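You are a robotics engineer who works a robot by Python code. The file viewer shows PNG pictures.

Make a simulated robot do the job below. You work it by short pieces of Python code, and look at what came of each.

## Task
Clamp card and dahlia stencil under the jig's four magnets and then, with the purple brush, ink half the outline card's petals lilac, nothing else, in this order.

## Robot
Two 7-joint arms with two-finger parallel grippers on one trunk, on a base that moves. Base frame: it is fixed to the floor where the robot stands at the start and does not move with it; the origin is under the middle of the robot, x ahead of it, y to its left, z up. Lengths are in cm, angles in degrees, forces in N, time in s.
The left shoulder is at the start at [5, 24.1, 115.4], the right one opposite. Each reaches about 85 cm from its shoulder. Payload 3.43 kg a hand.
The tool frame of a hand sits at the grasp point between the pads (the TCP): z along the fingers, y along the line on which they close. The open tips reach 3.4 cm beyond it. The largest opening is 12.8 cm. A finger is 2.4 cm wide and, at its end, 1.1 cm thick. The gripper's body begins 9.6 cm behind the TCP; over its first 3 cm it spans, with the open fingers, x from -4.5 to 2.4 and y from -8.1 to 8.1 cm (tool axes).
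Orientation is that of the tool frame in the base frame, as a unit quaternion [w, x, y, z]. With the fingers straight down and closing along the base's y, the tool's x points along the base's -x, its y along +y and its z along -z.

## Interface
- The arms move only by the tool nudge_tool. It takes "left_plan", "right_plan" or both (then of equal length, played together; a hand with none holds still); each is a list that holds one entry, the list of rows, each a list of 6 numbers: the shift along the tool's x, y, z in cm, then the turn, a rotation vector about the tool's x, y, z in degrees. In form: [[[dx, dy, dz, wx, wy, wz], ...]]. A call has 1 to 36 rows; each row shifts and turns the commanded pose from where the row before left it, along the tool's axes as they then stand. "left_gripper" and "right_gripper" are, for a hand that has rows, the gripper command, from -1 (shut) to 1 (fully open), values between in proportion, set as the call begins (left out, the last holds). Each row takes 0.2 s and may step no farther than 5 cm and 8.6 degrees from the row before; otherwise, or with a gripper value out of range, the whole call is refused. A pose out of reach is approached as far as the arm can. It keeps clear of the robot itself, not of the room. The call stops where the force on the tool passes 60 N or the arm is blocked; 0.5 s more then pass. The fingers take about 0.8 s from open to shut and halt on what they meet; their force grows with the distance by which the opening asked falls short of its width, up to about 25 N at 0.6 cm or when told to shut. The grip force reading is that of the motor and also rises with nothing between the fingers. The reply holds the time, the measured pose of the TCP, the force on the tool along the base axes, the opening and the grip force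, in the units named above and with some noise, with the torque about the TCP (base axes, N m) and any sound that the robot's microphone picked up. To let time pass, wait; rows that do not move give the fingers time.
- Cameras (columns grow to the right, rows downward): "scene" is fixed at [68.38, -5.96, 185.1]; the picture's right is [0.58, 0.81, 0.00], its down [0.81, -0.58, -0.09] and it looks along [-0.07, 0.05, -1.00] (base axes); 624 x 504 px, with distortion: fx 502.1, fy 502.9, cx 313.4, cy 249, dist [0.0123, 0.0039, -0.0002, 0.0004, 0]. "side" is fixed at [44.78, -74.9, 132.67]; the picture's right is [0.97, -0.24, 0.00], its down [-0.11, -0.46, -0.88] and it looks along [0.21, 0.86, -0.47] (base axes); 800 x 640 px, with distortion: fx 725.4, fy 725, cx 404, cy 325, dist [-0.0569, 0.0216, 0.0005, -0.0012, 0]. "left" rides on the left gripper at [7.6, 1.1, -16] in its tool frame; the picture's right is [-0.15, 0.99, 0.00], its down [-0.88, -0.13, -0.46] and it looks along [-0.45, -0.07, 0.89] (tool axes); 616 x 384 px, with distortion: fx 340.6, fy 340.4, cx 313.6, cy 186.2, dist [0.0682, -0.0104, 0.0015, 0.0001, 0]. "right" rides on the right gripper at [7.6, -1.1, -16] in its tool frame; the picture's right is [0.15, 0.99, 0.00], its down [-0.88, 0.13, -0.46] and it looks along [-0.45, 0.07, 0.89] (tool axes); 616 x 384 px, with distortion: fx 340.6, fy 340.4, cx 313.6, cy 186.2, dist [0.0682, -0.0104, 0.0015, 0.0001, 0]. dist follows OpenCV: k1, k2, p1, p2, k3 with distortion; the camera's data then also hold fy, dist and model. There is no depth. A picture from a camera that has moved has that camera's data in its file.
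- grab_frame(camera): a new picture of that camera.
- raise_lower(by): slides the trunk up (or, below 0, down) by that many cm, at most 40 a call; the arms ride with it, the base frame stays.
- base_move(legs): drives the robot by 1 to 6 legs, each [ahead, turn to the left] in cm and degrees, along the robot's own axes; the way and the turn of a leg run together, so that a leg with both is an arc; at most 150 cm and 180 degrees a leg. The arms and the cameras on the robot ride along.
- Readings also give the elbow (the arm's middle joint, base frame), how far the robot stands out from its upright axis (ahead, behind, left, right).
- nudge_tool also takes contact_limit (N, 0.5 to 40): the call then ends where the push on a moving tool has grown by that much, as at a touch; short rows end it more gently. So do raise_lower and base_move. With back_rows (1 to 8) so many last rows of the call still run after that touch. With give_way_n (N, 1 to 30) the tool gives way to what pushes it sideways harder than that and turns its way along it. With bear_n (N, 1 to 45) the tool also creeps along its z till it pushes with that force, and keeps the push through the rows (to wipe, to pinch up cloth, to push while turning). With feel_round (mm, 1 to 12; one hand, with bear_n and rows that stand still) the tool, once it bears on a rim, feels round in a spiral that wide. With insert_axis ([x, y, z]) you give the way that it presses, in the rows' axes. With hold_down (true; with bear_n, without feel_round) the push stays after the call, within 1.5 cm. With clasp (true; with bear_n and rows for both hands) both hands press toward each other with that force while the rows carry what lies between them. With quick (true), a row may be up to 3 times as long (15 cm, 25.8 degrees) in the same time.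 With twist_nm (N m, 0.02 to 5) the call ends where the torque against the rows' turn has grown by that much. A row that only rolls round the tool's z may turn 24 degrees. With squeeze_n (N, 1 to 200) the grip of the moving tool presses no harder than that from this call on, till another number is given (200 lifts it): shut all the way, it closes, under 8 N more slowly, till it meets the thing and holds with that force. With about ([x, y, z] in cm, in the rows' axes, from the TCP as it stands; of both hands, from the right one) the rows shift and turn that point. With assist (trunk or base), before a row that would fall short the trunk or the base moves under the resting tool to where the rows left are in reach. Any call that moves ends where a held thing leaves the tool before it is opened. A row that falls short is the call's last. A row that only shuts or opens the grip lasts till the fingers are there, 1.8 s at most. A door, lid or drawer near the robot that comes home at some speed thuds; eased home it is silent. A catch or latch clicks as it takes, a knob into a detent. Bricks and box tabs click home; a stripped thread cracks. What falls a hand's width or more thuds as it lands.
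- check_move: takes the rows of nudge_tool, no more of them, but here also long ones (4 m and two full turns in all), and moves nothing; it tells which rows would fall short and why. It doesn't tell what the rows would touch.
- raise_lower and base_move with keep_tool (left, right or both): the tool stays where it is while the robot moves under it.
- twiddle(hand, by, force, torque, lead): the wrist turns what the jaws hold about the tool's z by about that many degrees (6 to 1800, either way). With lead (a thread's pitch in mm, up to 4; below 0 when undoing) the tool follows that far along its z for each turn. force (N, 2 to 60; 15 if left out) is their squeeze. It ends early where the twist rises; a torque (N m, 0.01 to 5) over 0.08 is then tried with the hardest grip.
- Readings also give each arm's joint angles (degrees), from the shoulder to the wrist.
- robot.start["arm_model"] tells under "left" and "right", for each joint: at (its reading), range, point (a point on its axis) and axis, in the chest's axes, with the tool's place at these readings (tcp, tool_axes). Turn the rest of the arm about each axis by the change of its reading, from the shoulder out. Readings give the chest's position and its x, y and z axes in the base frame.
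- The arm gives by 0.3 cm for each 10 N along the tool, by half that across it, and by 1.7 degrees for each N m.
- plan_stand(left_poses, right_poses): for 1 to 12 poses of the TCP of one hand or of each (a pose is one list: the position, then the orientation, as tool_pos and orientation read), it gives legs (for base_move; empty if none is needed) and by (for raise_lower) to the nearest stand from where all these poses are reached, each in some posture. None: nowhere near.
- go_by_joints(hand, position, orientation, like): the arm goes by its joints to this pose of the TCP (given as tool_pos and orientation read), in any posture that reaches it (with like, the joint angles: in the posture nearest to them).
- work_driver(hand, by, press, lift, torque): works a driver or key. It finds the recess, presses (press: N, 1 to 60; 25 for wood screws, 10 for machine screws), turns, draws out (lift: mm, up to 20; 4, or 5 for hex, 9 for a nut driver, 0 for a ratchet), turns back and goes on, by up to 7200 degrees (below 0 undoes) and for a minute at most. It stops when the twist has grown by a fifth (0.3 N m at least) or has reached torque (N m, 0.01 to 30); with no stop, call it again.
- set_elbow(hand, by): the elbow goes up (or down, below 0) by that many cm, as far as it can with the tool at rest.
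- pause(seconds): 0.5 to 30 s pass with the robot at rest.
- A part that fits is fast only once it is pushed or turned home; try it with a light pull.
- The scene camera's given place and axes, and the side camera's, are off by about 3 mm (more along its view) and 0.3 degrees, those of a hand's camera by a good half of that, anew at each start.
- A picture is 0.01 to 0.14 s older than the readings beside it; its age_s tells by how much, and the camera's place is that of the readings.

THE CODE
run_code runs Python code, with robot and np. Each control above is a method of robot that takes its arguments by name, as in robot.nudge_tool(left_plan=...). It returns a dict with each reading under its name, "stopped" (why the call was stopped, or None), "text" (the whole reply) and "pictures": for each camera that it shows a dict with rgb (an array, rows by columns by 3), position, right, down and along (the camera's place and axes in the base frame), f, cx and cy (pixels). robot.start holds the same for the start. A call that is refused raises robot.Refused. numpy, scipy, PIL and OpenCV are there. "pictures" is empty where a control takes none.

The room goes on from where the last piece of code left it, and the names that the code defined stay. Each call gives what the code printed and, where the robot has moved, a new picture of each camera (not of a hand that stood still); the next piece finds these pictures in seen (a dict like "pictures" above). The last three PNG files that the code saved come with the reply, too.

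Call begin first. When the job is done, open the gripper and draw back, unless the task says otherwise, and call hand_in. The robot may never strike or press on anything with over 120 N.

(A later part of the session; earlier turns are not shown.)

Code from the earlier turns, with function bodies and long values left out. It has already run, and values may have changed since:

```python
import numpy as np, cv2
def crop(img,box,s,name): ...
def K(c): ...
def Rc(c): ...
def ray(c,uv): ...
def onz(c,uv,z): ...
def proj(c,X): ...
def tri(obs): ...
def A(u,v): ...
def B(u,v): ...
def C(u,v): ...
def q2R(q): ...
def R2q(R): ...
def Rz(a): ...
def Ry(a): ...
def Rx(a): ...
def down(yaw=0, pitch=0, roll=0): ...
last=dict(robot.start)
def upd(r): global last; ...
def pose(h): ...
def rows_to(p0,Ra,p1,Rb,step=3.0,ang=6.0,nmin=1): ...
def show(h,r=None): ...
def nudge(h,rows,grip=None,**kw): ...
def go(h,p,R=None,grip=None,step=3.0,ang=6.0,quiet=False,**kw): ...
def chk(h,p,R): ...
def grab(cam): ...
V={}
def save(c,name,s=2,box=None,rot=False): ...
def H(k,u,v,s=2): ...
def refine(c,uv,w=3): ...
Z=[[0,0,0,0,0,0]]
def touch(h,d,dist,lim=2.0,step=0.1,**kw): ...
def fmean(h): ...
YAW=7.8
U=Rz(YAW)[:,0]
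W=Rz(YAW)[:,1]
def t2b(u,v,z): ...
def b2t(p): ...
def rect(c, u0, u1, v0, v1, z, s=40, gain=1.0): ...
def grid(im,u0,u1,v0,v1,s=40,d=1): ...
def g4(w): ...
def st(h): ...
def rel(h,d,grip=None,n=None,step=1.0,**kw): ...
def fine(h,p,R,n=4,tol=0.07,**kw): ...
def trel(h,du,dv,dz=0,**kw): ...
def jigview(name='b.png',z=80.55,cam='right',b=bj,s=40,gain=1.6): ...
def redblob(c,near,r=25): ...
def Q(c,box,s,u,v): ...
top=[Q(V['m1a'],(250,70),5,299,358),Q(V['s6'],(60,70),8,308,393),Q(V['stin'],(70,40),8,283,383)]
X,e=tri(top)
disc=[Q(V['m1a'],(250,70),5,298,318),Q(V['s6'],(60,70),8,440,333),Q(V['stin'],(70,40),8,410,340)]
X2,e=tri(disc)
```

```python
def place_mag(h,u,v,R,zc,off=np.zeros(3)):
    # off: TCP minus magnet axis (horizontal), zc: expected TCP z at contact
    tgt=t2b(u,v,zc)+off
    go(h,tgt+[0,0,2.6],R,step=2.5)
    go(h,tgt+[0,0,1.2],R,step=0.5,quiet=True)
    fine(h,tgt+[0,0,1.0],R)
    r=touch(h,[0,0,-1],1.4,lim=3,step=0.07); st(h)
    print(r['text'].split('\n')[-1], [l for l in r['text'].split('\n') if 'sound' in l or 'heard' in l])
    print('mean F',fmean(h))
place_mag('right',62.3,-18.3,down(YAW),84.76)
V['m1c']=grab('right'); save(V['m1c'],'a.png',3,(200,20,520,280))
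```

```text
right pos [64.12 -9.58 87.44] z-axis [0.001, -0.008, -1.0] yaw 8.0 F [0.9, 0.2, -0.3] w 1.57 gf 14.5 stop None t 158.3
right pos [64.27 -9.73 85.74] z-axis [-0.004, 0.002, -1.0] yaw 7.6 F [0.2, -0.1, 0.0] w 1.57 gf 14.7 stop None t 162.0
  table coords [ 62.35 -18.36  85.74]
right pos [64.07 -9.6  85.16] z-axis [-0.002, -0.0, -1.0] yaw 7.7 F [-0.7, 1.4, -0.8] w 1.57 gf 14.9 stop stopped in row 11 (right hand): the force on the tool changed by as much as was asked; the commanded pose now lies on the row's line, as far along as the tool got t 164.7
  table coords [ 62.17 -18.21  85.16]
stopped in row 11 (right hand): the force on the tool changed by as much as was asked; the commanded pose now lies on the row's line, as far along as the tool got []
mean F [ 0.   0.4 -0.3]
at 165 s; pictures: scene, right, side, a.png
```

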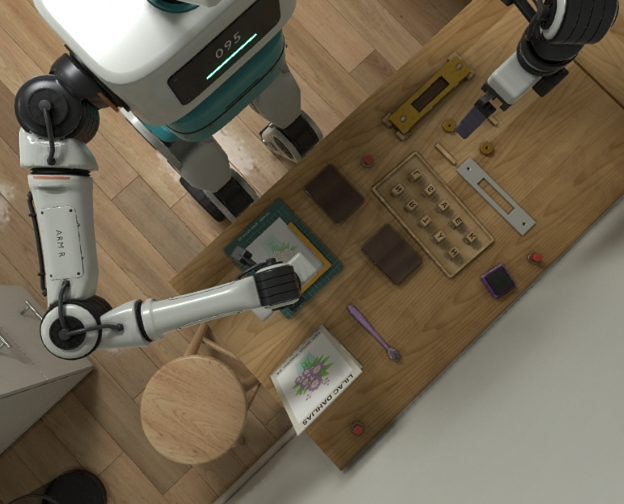

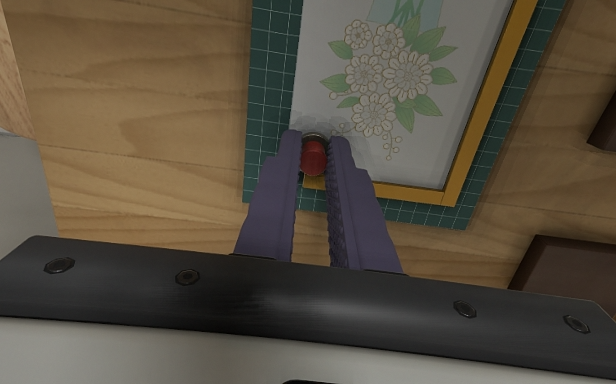

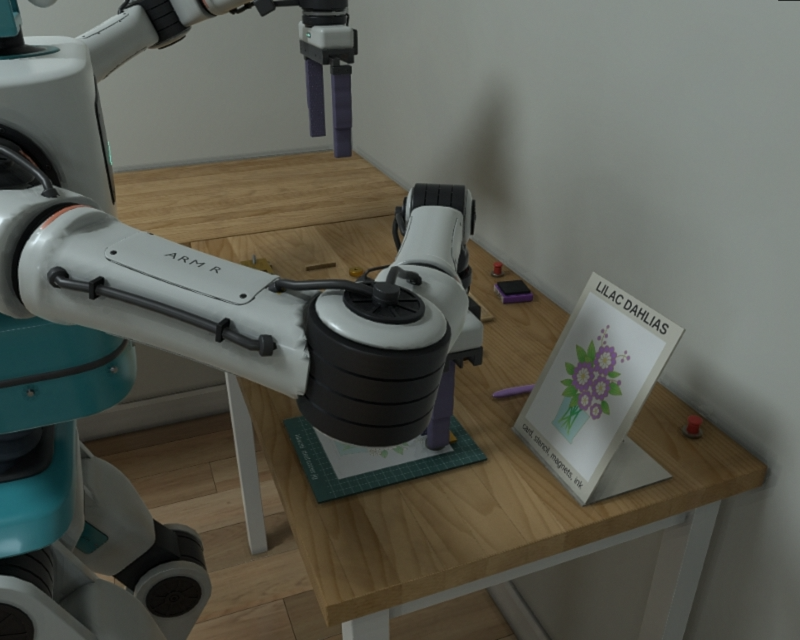

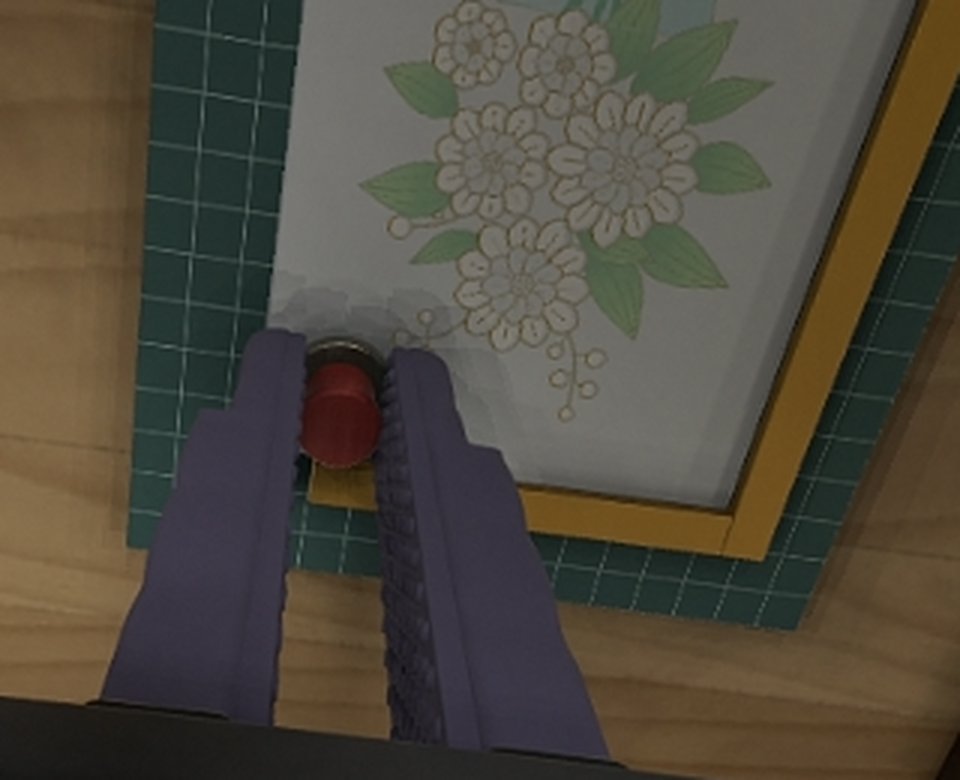

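```python
for i in range(7):
    r=nudge('right',[[0,0,0.08,0,0,0]]+Z*3); p,_=pose('right')
    print(b2t(p),r['right_force'],r['stopped'],[l for l in r['text'].split('\n') if 'sound' in l or 'hear' in l])
    if r['right_force'][2]>2.5: break
print(r['text'])
```

```text
[ 62.26 -18.23  85.01] [0.2, 0.0, 0.6] None []
[ 62.26 -18.23  85.01] [0.7, 0.7, 0.0] None []
[ 62.26 -18.2   85.03] [0.7, -1.2, 2.6] None []
time_s: 167.9
left_tool_pos: [60.03, 36.21, 108.14]
left_orientation: [-0.001, -0.067, 0.998, 0.001]
left_force: [1.4, 0.4, 0.6]
left_mean force: [0.02, 0.35, 0.28]
left_ft_torque: [0.0, -0.03, 0.03]
left_gripper_width: 12.79
left_finger_force: 0.1
left_joint angles: [111.6, 49.9, -89.7, 93.2, -74.9, 106.0, -135.0]
left_elbow: [35.99, 51.91, 123.25]
right_tool_pos: [64.15, -9.58, 85.03]
right_orientation: [-0.001, -0.067, 0.998, -0.001]
right_force: [0.7, -1.2, 2.6]
right_mean force: [0.19, -0.95, 2.37]
right_ft_torque: [-0.06, -0.01, -0.01]
right_gripper_width: 1.57
right_finger_force: 14.9
right_joint angles: [75.8, 43.4, -84.1, 105.6, -100.9, 89.0, -117.9]
right_elbow: [51.98, -36.94, 109.49]
right joints allow a turn about the tool's z of: [300.0, -50.0]
trunk travel left (down, up): [-32.3, 7.8]
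robot x, y, heading: [18.14, 2.36, 8.2]
stands out: [51.3, 28.0, 52.8, 50.2]
chest position: [17.88, 2.46, 115.24]
chest axes: [[0.9901, 0.1401, 0.0002], [-0.1401, 0.9901, 0.0], [-0.0002, 0.0, 1.0]]
at 168 s; pictures: scene, side
```

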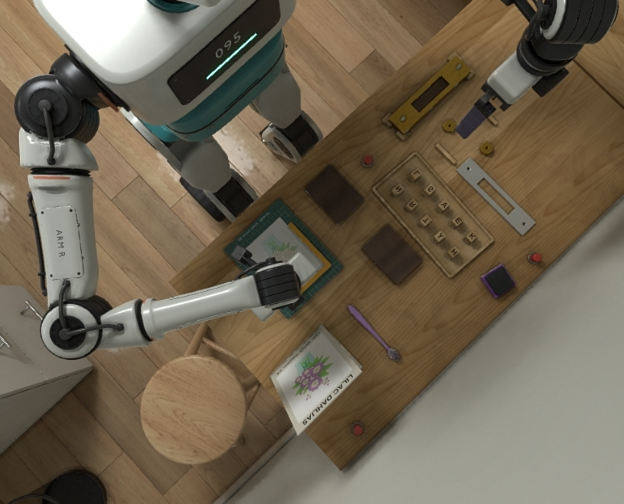

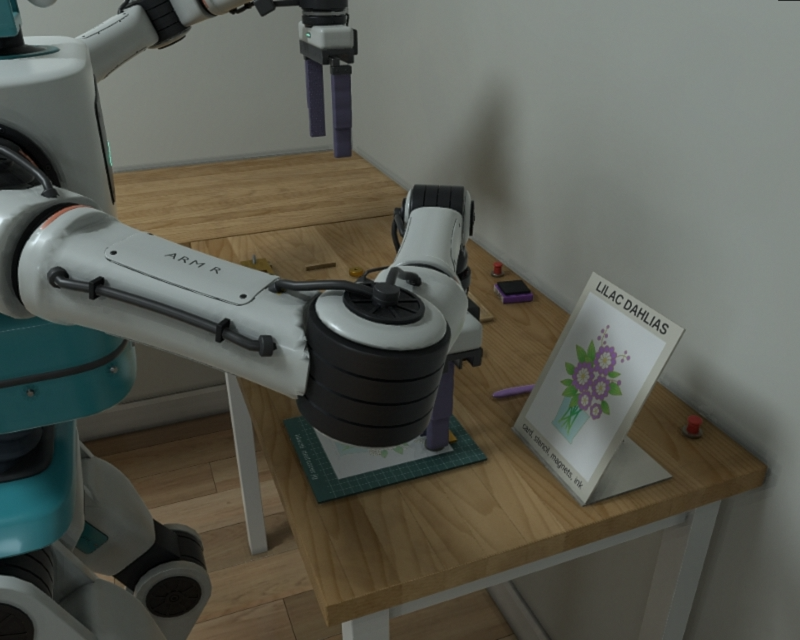

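```python
r=nudge('right',Z*4,grip=g4(3.2)); show('right')
rel('right',[0,0,3.0],step=0.5)
go('right',t2b(57,-14.5,88),down(YAW),grip=g4(10))
c=jigview('a.png',80.6,b=(49,66,-21.5,-7.5),s=60)
```

```text
right pos [64.14 -9.6  84.89] z-axis [-0.002, -0.002, -1.0] yaw 7.7 F [0.0, 0.0, -0.6] w 3.18 gf 0.1 stop None t 169.3
right pos [64.2  -9.71 87.92] z-axis [-0.002, -0.002, -1.0] yaw 7.7 F [0.6, 0.3, 0.5] w 3.18 gf 0.1 stop None t 170.9
right pos [58.36 -6.44 88.03] z-axis [-0.0, 0.004, -1.0] yaw 7.7 F [-0.8, -0.3, -0.1] w 10.01 gf 0.1 stop None t 172.1
at 172 s; pictures: scene, right, side, a.png
```

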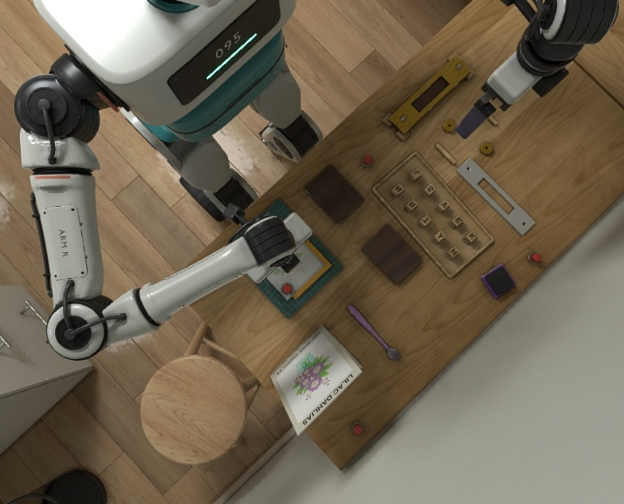

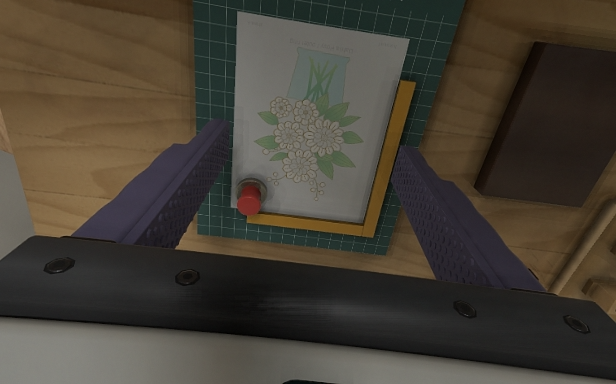

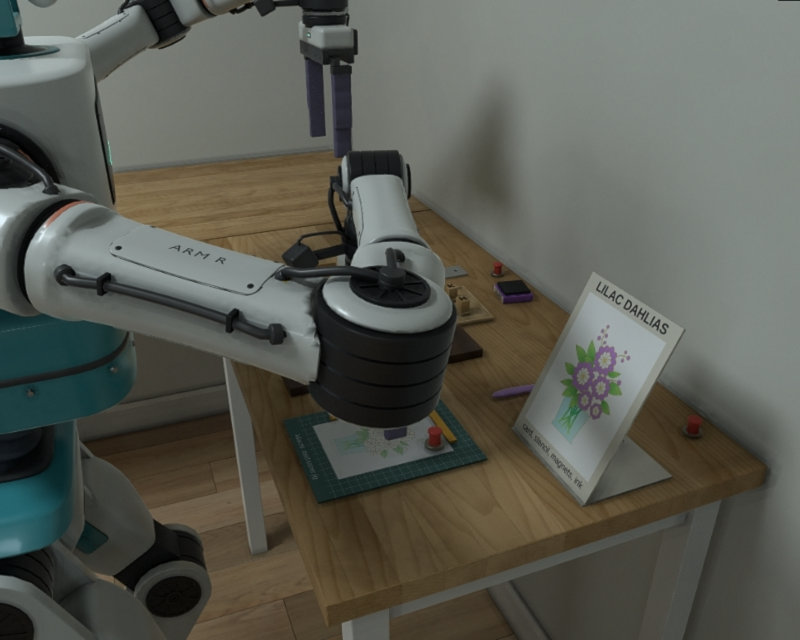

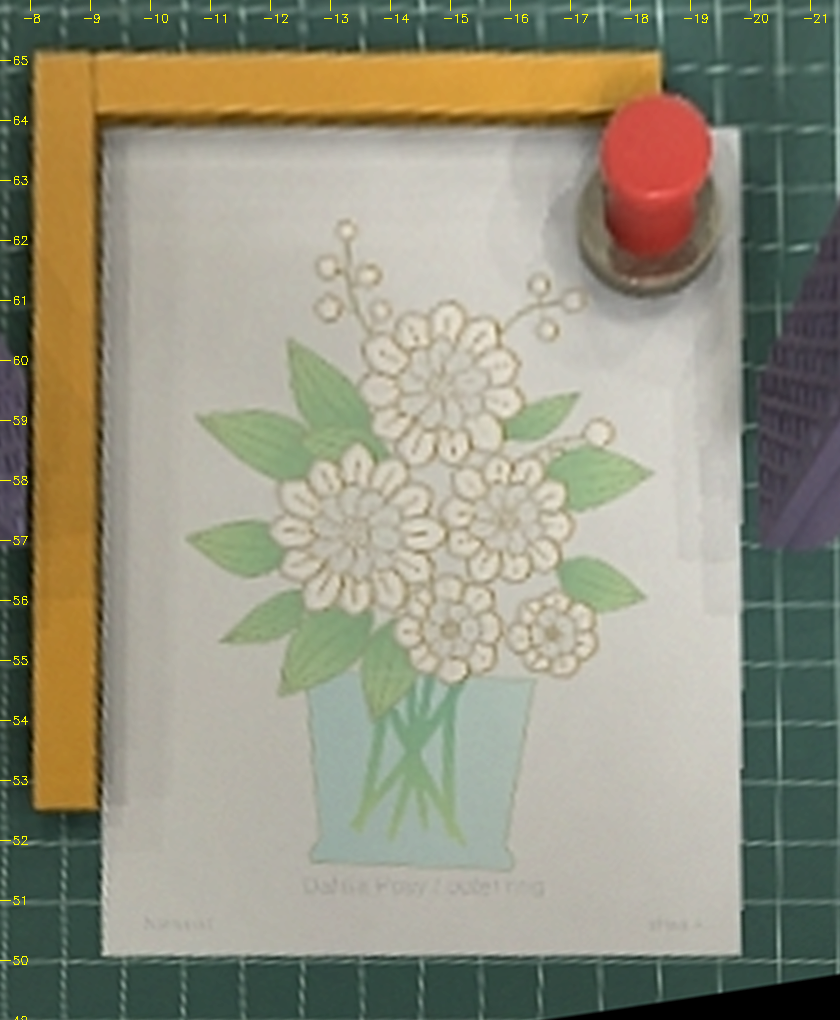

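```python
go('right',t2b(54,12.35,88.5),down(YAW),grip=g4(5))
fine('right',t2b(54,12.35,87),down(YAW))
V['m2a']=jigview('a.png',82.2,b=(50,58,8.5,16.5),s=80)
```

```text
right pos [51.93 19.45 88.3 ] z-axis [0.0, -0.002, -1.0] yaw 7.8 F [-0.2, -0.8, 0.5] w 5.22 gf 0.0 stop None t 174.4
right pos [51.82 19.6  86.94] z-axis [0.0, 0.0, -1.0] yaw 7.8 F [0.5, 0.3, 0.2] w 5.52 gf 0.1 stop None t 175.1
  table coords [54.   12.39 86.94]
at 175 s; pictures: scene, right, side, a.png
```

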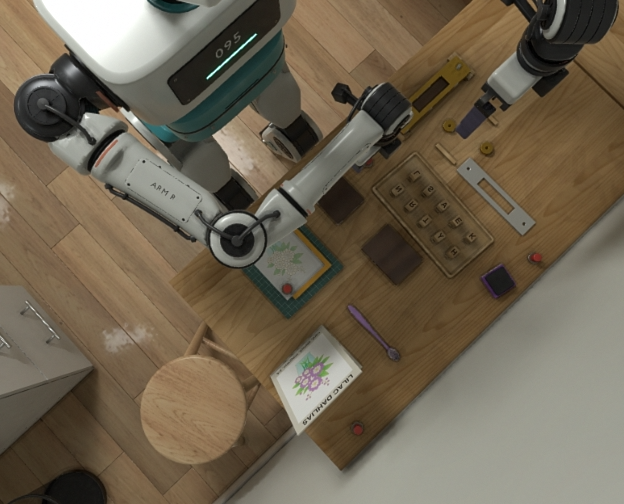

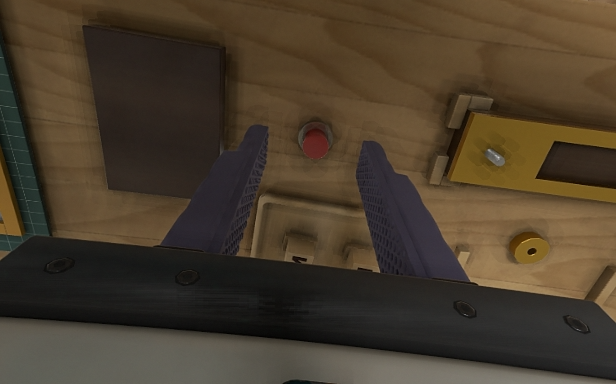

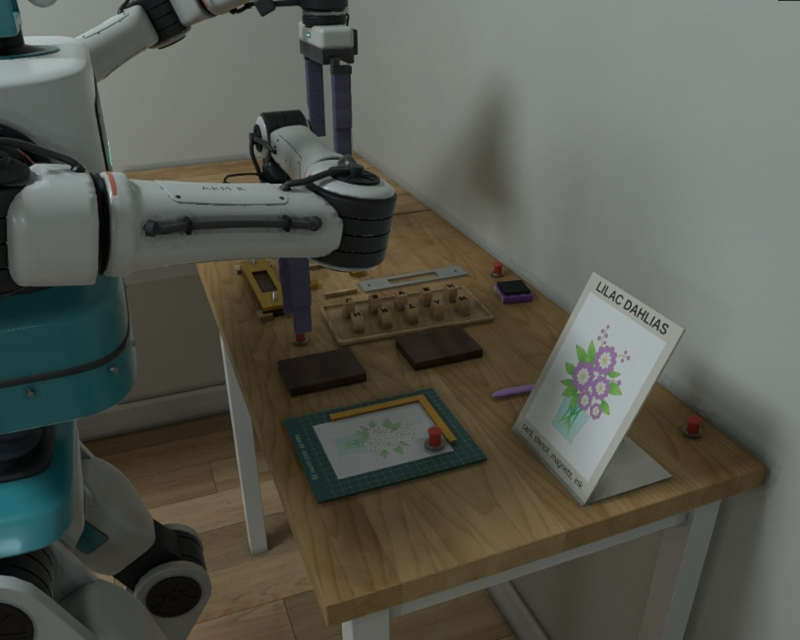

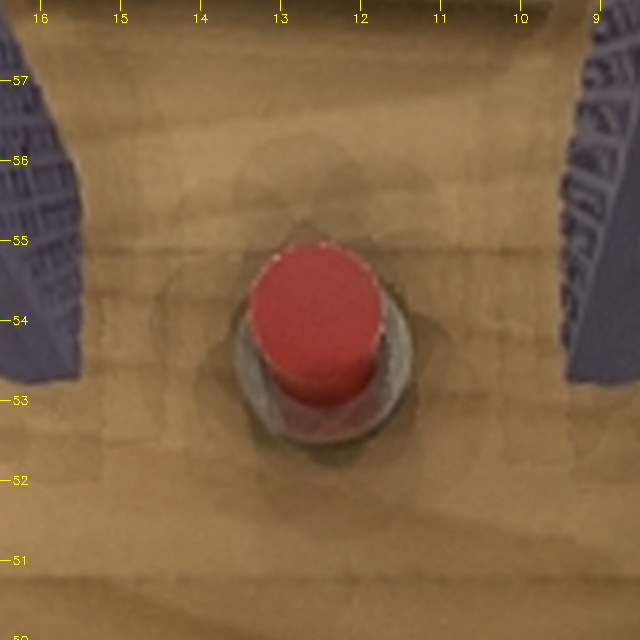

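```python
go('right',t2b(54.15,12.52,86.0),down(YAW),grip=g4(4))
go('right',t2b(54.15,12.52,84.35),down(YAW),step=0.4,contact_limit=4); st('right')
r=nudge('right',Z*5,grip=-1,squeeze_n=15); show('right')
r=nudge('right',Z*2); show('right')
zg=pose('right')[0][2]
rel('right',[0,0,4.0],step=0.6)
V['m2b']=grab('right'); save(V['m2b'],'a.png',5,(250,70,380,190))
assert 1.3<last['right_gripper_width']<1.9
go('right',t2b(51.9,-10.95,88.3),down(YAW),step=2.5)
place_mag('right',51.9,-10.95,down(YAW),zg+0.65)
V['m2c']=grab('right'); save(V['m2c'],'b.png',3,(200,20,520,280))
```

```text
right pos [51.82 19.69 86.29] z-axis [0.0, -0.004, -1.0] yaw 7.9 F [-0.5, -1.3, -0.7] w 3.97 gf 0.1 stop None t 175.8
right pos [51.99 19.86 84.34] z-axis [0.004, 0.004, -1.0] yaw 7.9 F [0.0, -0.5, -0.3] w 3.97 gf 0.0 stop None t 177.3
  table coords [54.2  12.62 84.34]
right pos [52.02 19.83 84.31] z-axis [-0.001, 0.01, -1.0] yaw 7.8 F [-0.9, -0.2, -0.4] w 1.57 gf 15.2 stop None t 179.4
right pos [52.03 19.83 84.31] z-axis [-0.001, 0.01, -1.0] yaw 7.8 F [0.2, 0.6, -0.2] w 1.57 gf 14.8 stop None t 179.9
right pos [51.86 19.83 88.24] z-axis [-0.001, 0.01, -1.0] yaw 7.8 F [-0.3, -0.3, 0.4] w 1.57 gf 15.8 stop None t 181.7
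right pos [52.95 -3.87 88.58] z-axis [-0.002, -0.004, -1.0] yaw 7.9 F [0.1, 0.3, -0.5] w 1.57 gf 14.7 stop None t 184.2
right pos [52.93 -3.92 87.44] z-axis [0.0, -0.002, -1.0] yaw 7.8 F [0.6, -0.5, -0.4] w 1.57 gf 15.4 stop None t 184.9
right pos [52.99 -3.75 85.94] z-axis [0.006, 0.004, -1.0] yaw 7.8 F [-0.1, 0.7, 0.0] w 1.57 gf 15.1 stop None t 188.0
  table coords [ 51.99 -10.91  85.94]
right pos [52.99 -3.87 85.  ] z-axis [0.006, 0.004, -1.0] yaw 7.8 F [-1.1, -0.7, -0.1] w 1.57 gf 15.8 stop stopped in row 15 (right hand): the force on the tool changed by as much as was asked; the commanded pose now lies on the row's line, as far along as the tool got t 191.5
  table coords [ 51.97 -11.03  85.  ]
stopped in row 15 (right hand): the force on the tool changed by as much as was asked; the commanded pose now lies on the row's line, as far along as the tool got []
mean F [-0.6  0.4  0.4]
at 192 s; pictures: scene, right, side, a.png, b.png
```

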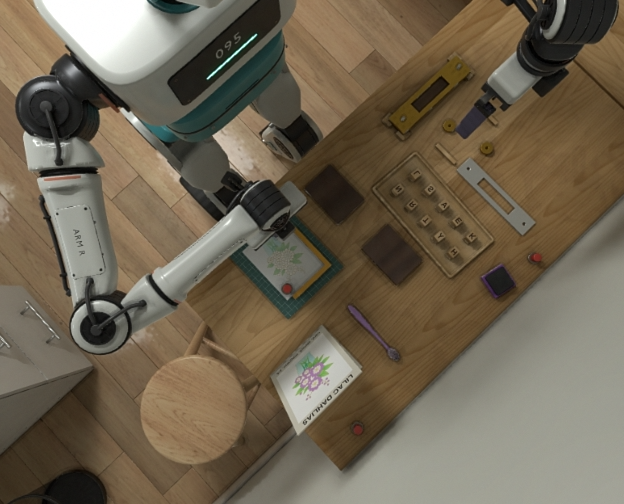

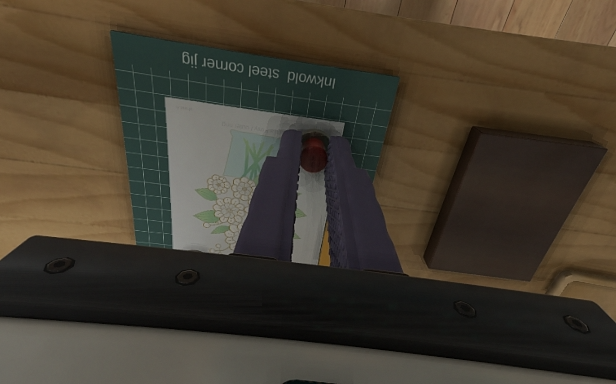

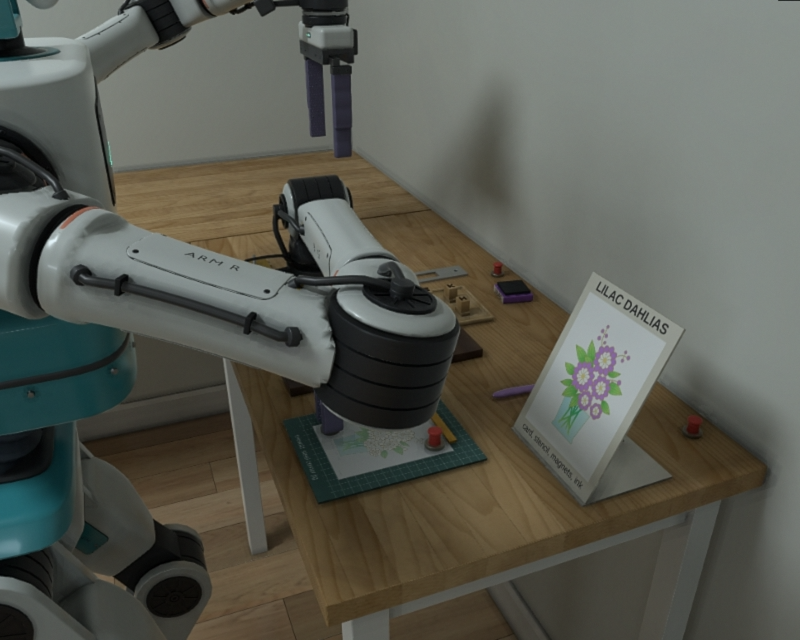

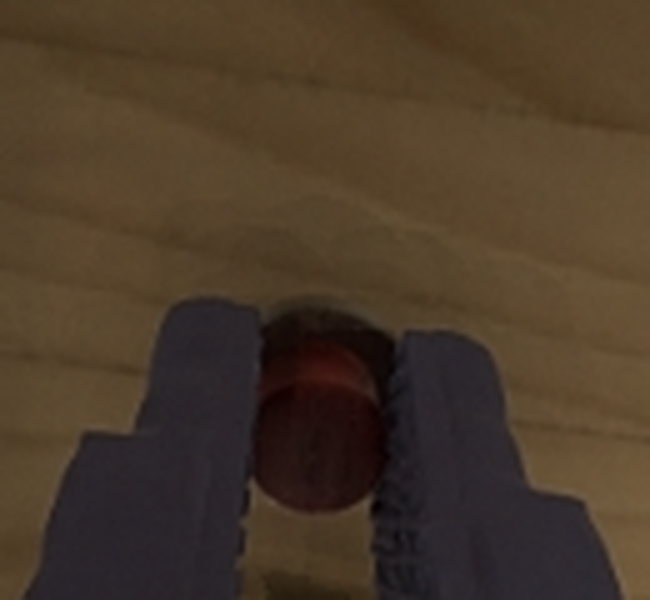

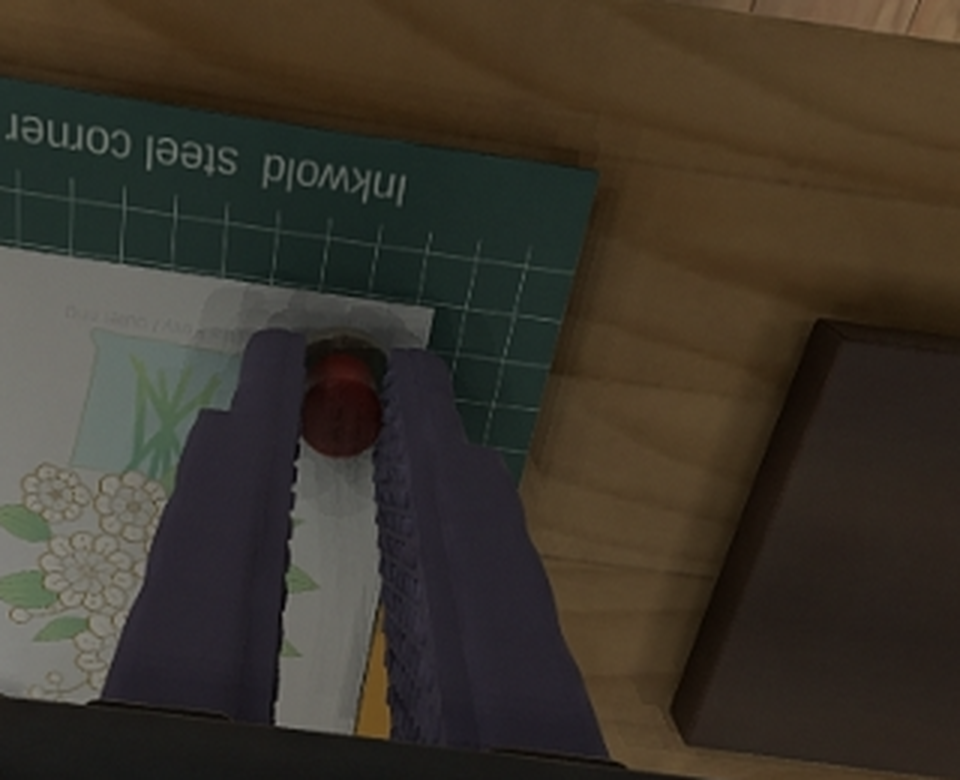

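```python
r=nudge('right',Z*4,grip=g4(3.2)); show('right')
rel('right',[0,0,3.0],step=0.5)
go('right',t2b(57,-14.5,88),down(YAW),grip=g4(10))
c=jigview('a.png',80.6,b=(49,66,-21.5,-7.5),s=60)
s=grab('scene'); save(s,'b.png',4,(420,0,624,160))
print(last['left_tool_pos'])
```

```text
right pos [52.99 -3.86 85.  ] z-axis [0.006, 0.004, -1.0] yaw 7.9 F [0.0, 0.0, 0.2] w 3.17 gf 0.0 stop None t 193.3
right pos [52.93 -3.73 88.06] z-axis [0.006, 0.004, -1.0] yaw 7.8 F [0.3, 0.7, 1.0] w 3.17 gf 0.0 stop None t 195.0
right pos [58.37 -6.65 87.85] z-axis [-0.008, -0.001, -1.0] yaw 7.7 F [-0.2, 1.0, -0.3] w 9.96 gf 0.1 stop None t 196.2
[60.04, 36.22, 108.14]
at 196 s; pictures: scene, right, side, a.png, b.png
```

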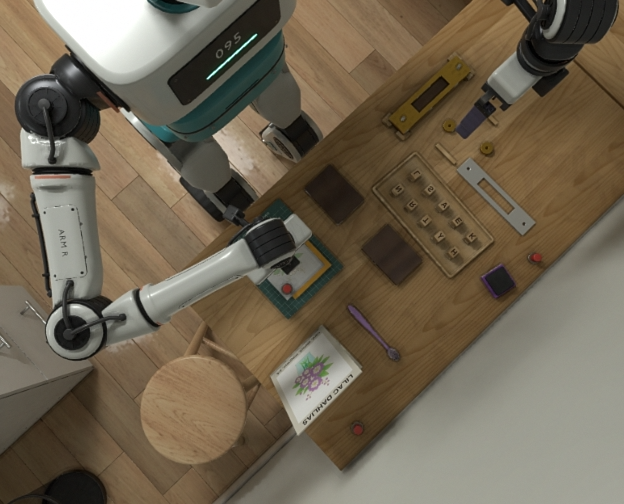

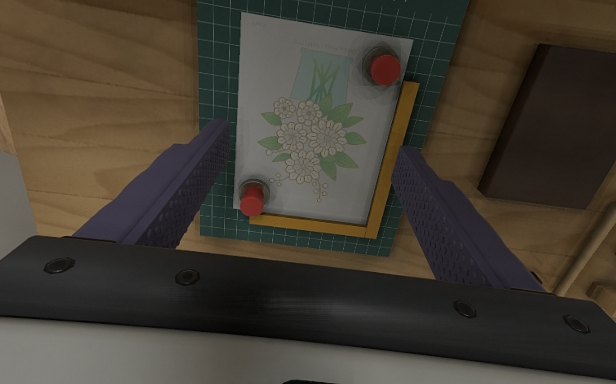

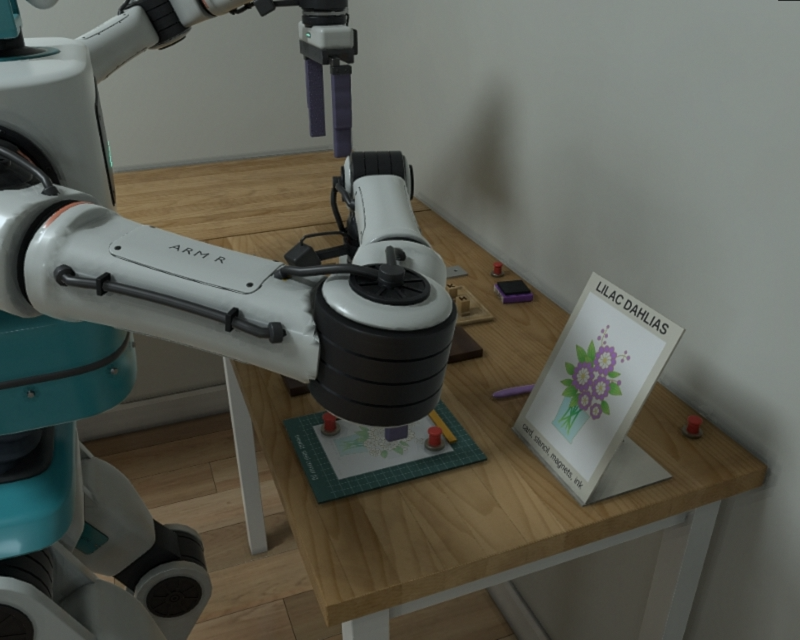

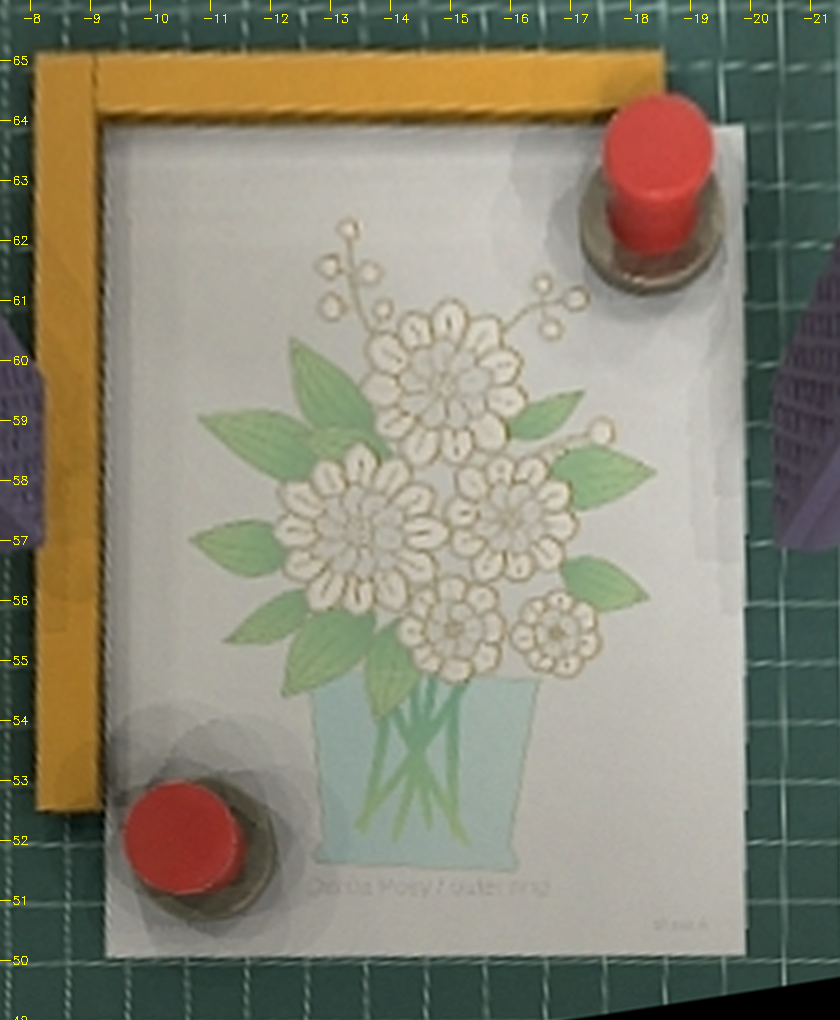

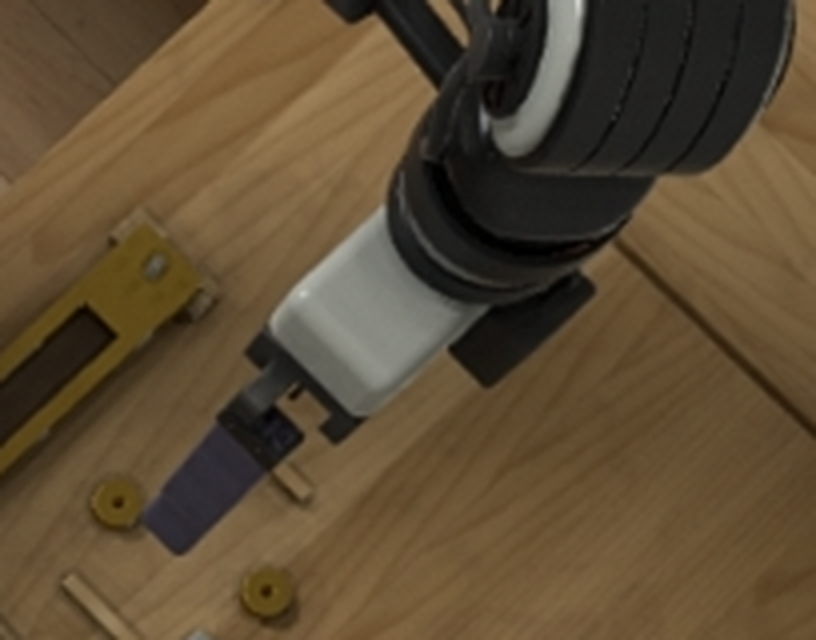

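```python
sd=grab('side')
def onv(c,uv,v):
    o,d=ray(c,uv); t=(v-o@W)/(d@W); return b2t(o+d*t)
for uv in [(134,350),(125,290),(130,395),(100,100),(76,470),(72,520),(205,560),(150,500),(20,425)]:
    print(uv,[onv(sd,uv,v) for v in (-12,0,12)])
print('far edge',[b2t(onz(sd,uv,80)) for uv in [(765,465),(430,211),(600,337)]])
print('near edge',[b2t(onz(sd,uv,80)) for uv in [(328,603),(192,242)]])
print('sign base rear',b2t(onz(sd,(671,476),80.1)))
print('mag4 side',b2t(onz(*B(1137,447),82.2)),'mag3 side',b2t(onz(*B(645,61),82.2)))
def boxpts(x,y,z,d=0.8):
    g=[np.linspace(a,b,max(2,int(np.ceil((b-a)/d))+1)) for a,b in (x,y,z)]
    return np.stack(np.meshgrid(*g,indexing='ij'),-1).reshape(-1,3)
def cylpts(r,z0,z1):
    a=np.linspace(0,2*np.pi,24,endpoint=False)
    return np.array([[r*np.cos(t),r*np.sin(t),z] for t in a for z in np.arange(z0,z1,0.8)])
def grip_pts(h,w=4):
    s=1.1 if h=='left' else -1.1
    return np.vstack([boxpts((-2.5,2.5),(-6.5,6.5),(-15.6,-9.6)),boxpts((-4.6,-2.4),(-2.3,2.3),(-15.5,-10.5)),
      boxpts((-1.5,1.5),(-w/2-1.8,w/2+1.8),(-9.6,0)),cylpts(4.0,-21,-15),cylpts(5.5,-28.5,-19.5),
      boxpts((5.5,10.2),(s-2.2,s+2.2),(-20.5,-15.5)),boxpts((3,7),(s-1,s+1),(-21,-17))])
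SB=np.array([72.9,80.2]);ST=np.array([82.0,99.6])
def d_sign(Pt):
    a=Pt[:,[0,2]]-SB; e=ST-SB; t=np.clip(a@e/(e@e),0,1); d=np.linalg.norm(a-t[:,None]*e,axis=1)
    dv=np.maximum(0,np.maximum(Pt[:,1]+17.8,-33.3-Pt[:,1]))
    d1=np.hypot(d,dv)-0.3
    # rear prop, assumed anywhere under the panel near the middle
    lo=np.array([76,-27.5,80]);hi=np.array([84,-23.5,92]); d2=np.linalg.norm(np.maximum(0,np.maximum(lo-Pt,Pt-hi)),axis=1)
    return np.minimum(d1,d2)
def clear(h,p,R,w=4,extra=None):
    G=grip_pts(h,w)
    if extra is not None: G=np.vstack([G,extra])
    Pb=p+G@R.T; Pt=np.stack([Pb@U,Pb@W,Pb[:,2]],1)
    return round(float(96.7-Pt[:,0].max()),1),round(float(d_sign(Pt).min()),1),round(float(Pt[:,2].min()-80),1)
M4=t2b(92.5,-27.3,81.6)
for yaw in (-80,-70,-60,-50,-40,40,50,60,70,80):
    out=[]
    for pit in (30,40,50,60):
        R=down(YAW+yaw,pit); p=M4-R[:,2]*2.4
        out.append((pit,clear('right',p,R),np.round(b2t(p-23.6*R[:,2])).tolist()))
    print(yaw,out)
```

```text
(134, 350) [array([ 31.98, -12.  ,  96.46]), array([31.59, -0.  , 90.09]), array([31.2 , 12.  , 83.73])]
(125, 290) [array([ 32.25, -12.  , 103.07]), array([31.9 , -0.  , 97.87]), array([31.56, 12.  , 92.67])]
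(130, 395) [array([ 30.72, -12.  ,  91.36]), array([30.11, -0.  , 84.1 ]), array([29.49, 12.  , 76.83])]
(100, 100) [array([ 33.16, -12.  , 120.91]), array([ 32.98,  -0.  , 118.84]), array([ 32.8 ,  12.  , 116.78])]
(76, 470) [array([ 23.86, -12.  ,  83.51]), array([22.04, -0.  , 74.87]), array([20.22, 12.  , 66.23])]
(72, 520) [array([ 22.11, -12.  ,  77.06]), array([19.99,  0.  , 67.29]), array([17.86, 12.  , 57.51])]
(205, 560) [array([ 35.09, -12.  ,  66.26]), array([35.24, -0.  , 54.59]), array([35.4 , 12.  , 42.92])]
(150, 500) [array([ 30.43, -12.  ,  77.3 ]), array([29.77,  0.  , 67.57]), array([29.11, 12.  , 57.84])]
(20, 425) [array([ 19.97, -12.  ,  90.35]), array([17.46,  0.  , 82.91]), array([14.96, 12.  , 75.47])]
far edge [array([ 96.53, -35.22,  80.  ]), array([95.4 , 59.37, 80.  ]), array([96.55, -2.61, 80.  ])]
near edge [array([ 44.53, -35.4 ,  80.  ]), array([44.28, 59.79, 80.  ])]
sign base rear [ 85.02 -32.74  80.1 ]
mag4 side [ 92.72 -27.13  82.2 ] mag3 side [92.73 23.16 82.2 ]
-80 [(30, (-1.5, 1.3, 2.9), [90.0, -14.0, 104.0]), (40, (-1.2, 1.4, 2.5), [90.0, -11.0, 102.0]), (50, (-0.9, 2.7, 2.0), [89.0, -8.0, 98.0]), (60, (-0.6, 3.9, 1.5), [89.0, -5.0, 95.0])]
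-70 [(30, (-0.6, 0.2, 2.9), [88.0, -15.0, 104.0]), (40, (0.1, 0.2, 2.5), [87.0, -12.0, 102.0]), (50, (0.7, 1.1, 2.0), [86.0, -9.0, 98.0]), (60, (1.1, 2.6, 1.5), [85.0, -6.0, 95.0])]
-60 [(30, (0.5, -0.1, 2.9), [86.0, -16.0, 104.0]), (40, (1.1, 0.0, 2.5), [84.0, -13.0, 102.0]), (50, (1.3, 0.0, 2.0), [83.0, -10.0, 98.0]), (60, (1.6, 0.5, 1.5), [81.0, -8.0, 95.0])]
-50 [(30, (1.2, -0.3, 2.9), [84.0, -17.0, 104.0]), (40, (1.5, -0.3, 2.5), [82.0, -14.0, 102.0]), (50, (1.9, -0.3, 2.0), [80.0, -12.0, 98.0]), (60, (2.1, -0.2, 1.5), [78.0, -10.0, 95.0])]
-40 [(30, (1.7, -0.3, 2.9), [83.0, -19.0, 104.0]), (40, (2.1, -0.3, 2.5), [80.0, -17.0, 102.0]), (50, (2.4, -0.3, 2.0), [77.0, -14.0, 98.0]), (60, (2.8, -0.3, 1.5), [75.0, -13.0, 95.0])]
40 [(30, (1.7, -0.3, 2.9), [83.0, -36.0, 104.0]), (40, (2.1, -0.3, 2.5), [80.0, -38.0, 102.0]), (50, (2.4, -0.3, 2.0), [77.0, -40.0, 98.0]), (60, (2.8, -0.3, 1.5), [75.0, -42.0, 95.0])]
50 [(30, (1.2, -0.2, 2.9), [84.0, -37.0, 104.0]), (40, (1.5, -0.3, 2.5), [82.0, -40.0, 102.0]), (50, (1.9, -0.1, 2.0), [80.0, -43.0, 98.0]), (60, (2.1, 0.0, 1.5), [78.0, -45.0, 95.0])]
60 [(30, (0.5, 0.7, 2.9), [86.0, -39.0, 104.0]), (40, (1.1, 0.7, 2.5), [84.0, -42.0, 102.0]), (50, (1.3, 1.2, 2.0), [83.0, -45.0, 98.0]), (60, (1.6, 2.3, 1.5), [81.0, -47.0, 95.0])]
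70 [(30, (-0.6, 1.9, 2.9), [88.0, -40.0, 104.0]), (40, (0.1, 2.0, 2.5), [87.0, -43.0, 102.0]), (50, (0.7, 3.3, 2.0), [86.0, -46.0, 98.0]), (60, (1.1, 4.1, 1.5), [85.0, -48.0, 95.0])]
80 [(30, (-1.5, 2.8, 2.9), [90.0, -40.0, 104.0]), (40, (-1.2, 3.8, 2.5), [90.0, -44.0, 102.0]), (50, (-0.9, 4.5, 2.0), [89.0, -47.0, 98.0]), (60, (-0.6, 4.5, 1.5), [89.0, -49.0, 95.0])]
at 196 s; pictures: none, as the robot has not moved
```

```python
go('right',t2b(52,-22,98),down(YAW))
go('right',t2b(48,-36,100),down(YAW))
R3=down(YAW,35)
print(chk('left',t2b(85,23.1,92),R3))
go('left',t2b(85,23.1,92),R3,grip=g4(5))
V['m3a']=grab('left')
print(chk('left',t2b(91.6,23.1,84.2),R3),clear('left',t2b(91.6,23.1,84.2),R3))
go('left',t2b(89,22,87.5),R3,step=2)
V['m3b']=grab('left')
save(V['m3a'],'a.png',4,(200,80,440,260));save(V['m3b'],'b.png',4,(200,80,440,260))
```

```text
right pos [ 54.47 -14.67  97.85] z-axis [0.002, 0.004, -1.0] yaw 7.9 F [-0.2, -0.1, 0.5] w 9.96 gf 0.0 stop None t 197.7
right pos [ 52.5  -29.18 100.34] z-axis [0.004, -0.002, -1.0] yaw 7.9 F [-0.2, -0.2, -0.2] w 9.96 gf 0.0 stop None t 199.2
every row is in reach
left pos [80.9  34.25 92.1 ] z-axis [0.57, 0.078, -0.818] yaw 7.6 F [-0.4, -0.8, 0.0] w 5.01 gf 0.0 stop None t 201.5
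every row is in reach (3.9, 34.1, 3.3)
left pos [85.21 33.98 87.41] z-axis [0.57, 0.08, -0.818] yaw 7.8 F [0.2, -0.3, -0.2] w 5.01 gf 0.1 stop None t 202.7
at 203 s; pictures: scene, right, left, side, a.png, b.png
```

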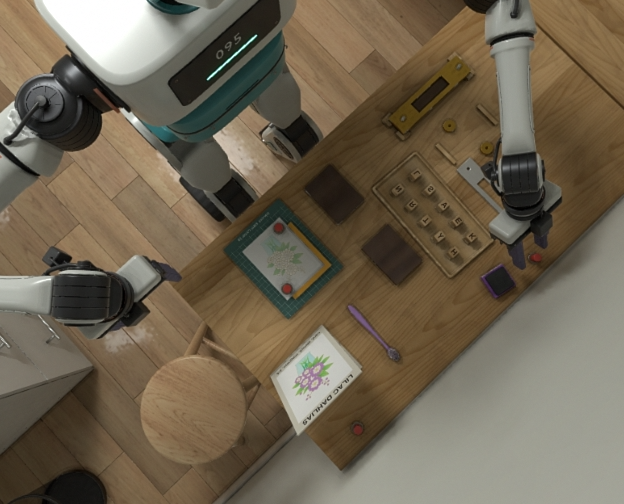

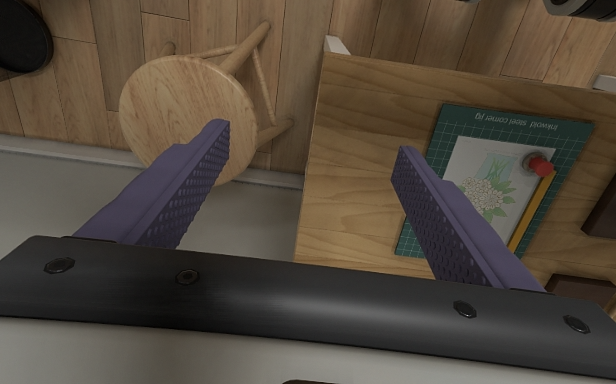

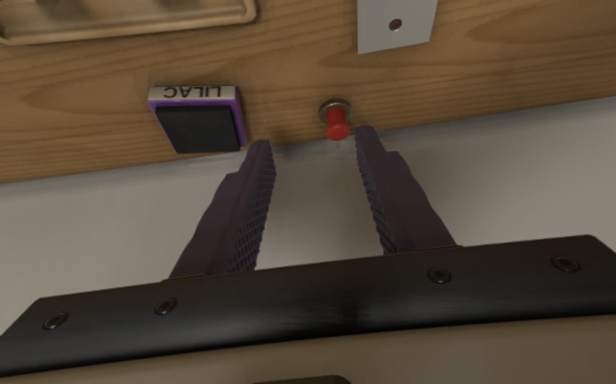

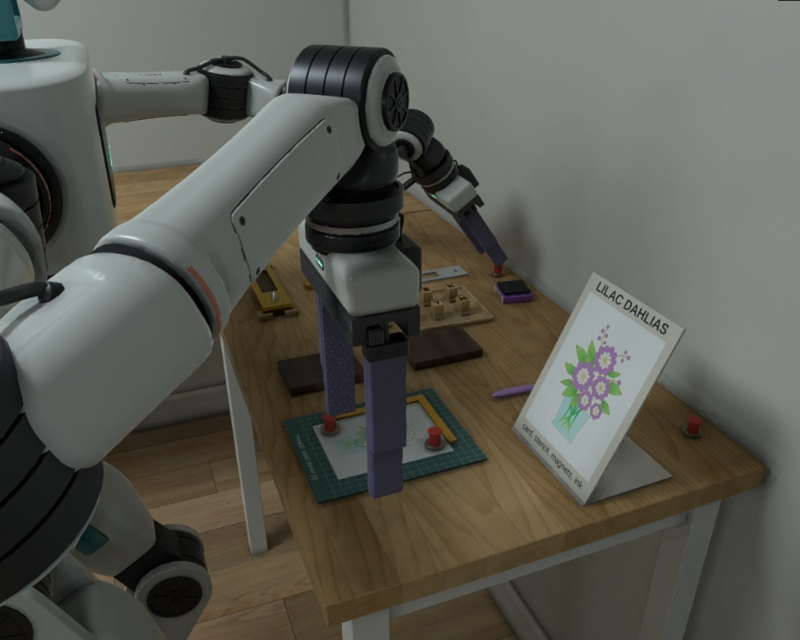

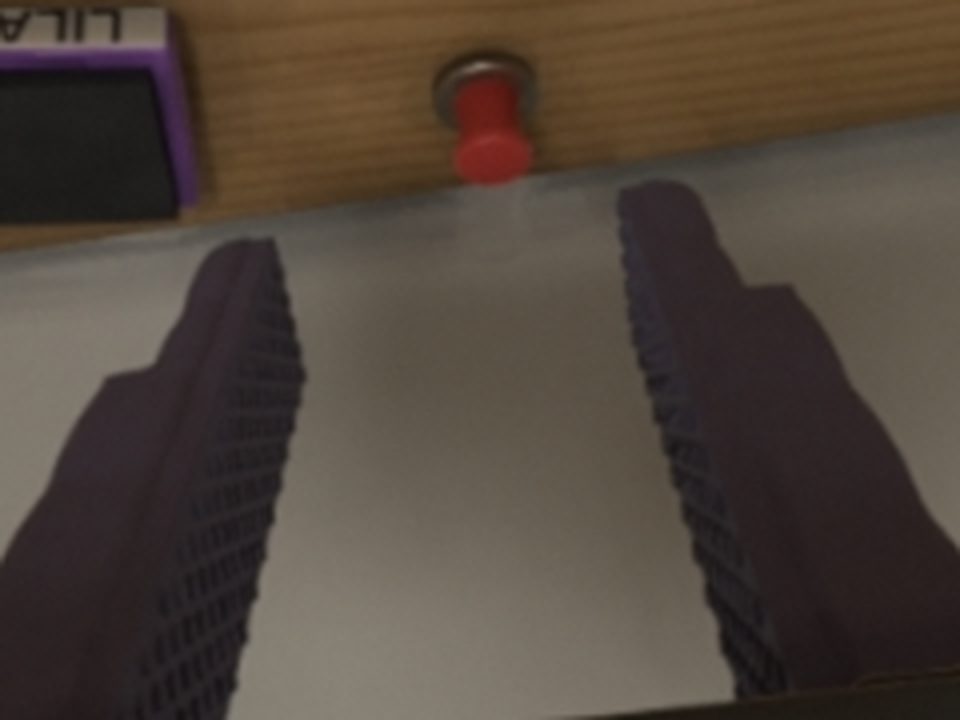

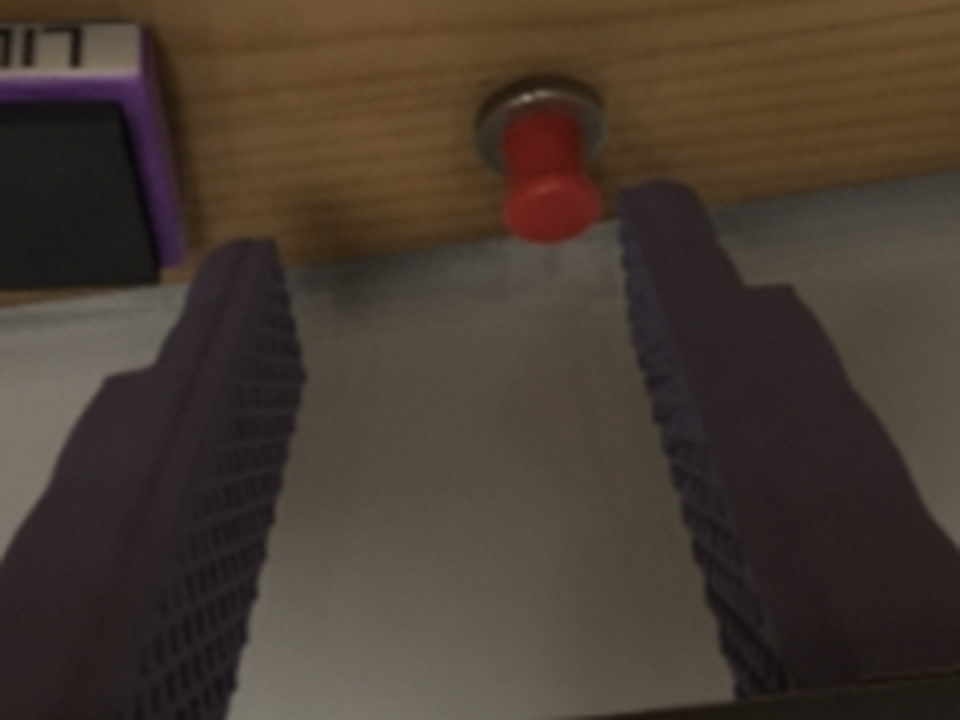

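```python
for k,tp,ds in [('m3a',(493,157),(485,95)),('m3b',(551,207),(541,130))]:
    print(k,b2t(onz(*Q(V[k],(200,80),4,*tp),82.2)),b2t(onz(*Q(V[k],(200,80),4,*ds),80.5)))
print('table edge',b2t(onz(*Q(V['m3b'],(200,80),4,400,255),80)),b2t(onz(*Q(V['m3a'],(200,80),4,350,202),80)))
# fingertip midpoint check for the left camera
p,R=pose('left')
for y in (-2.5,2.5):
    print((proj(V['m3b'],p+R@np.array([1.2,y,3.4]))[0]-[200,80])*4)
for uv in [(155,106),(229,106),(240,151),(178,153)]:
    print('pad',b2t(onz(V['m3b'],uv,82.0)))
```

```text
m3a [92.36 23.77 82.2 ] [92.33 23.77 80.5 ]
m3b [92.37 23.78 82.2 ] [92.41 23.8  80.5 ]
table edge [96.2  20.72 80.  ] [95.98 20.08 80.  ]
[277.31 243.15]
[610.22 196.19]
pad [87.84 13.53 82.  ]
pad [88.68 17.56 82.  ]
pad [93.31 16.73 82.  ]
pad [92.53 12.56 82.  ]
at 203 s; pictures: none, as the robot has not moved
```

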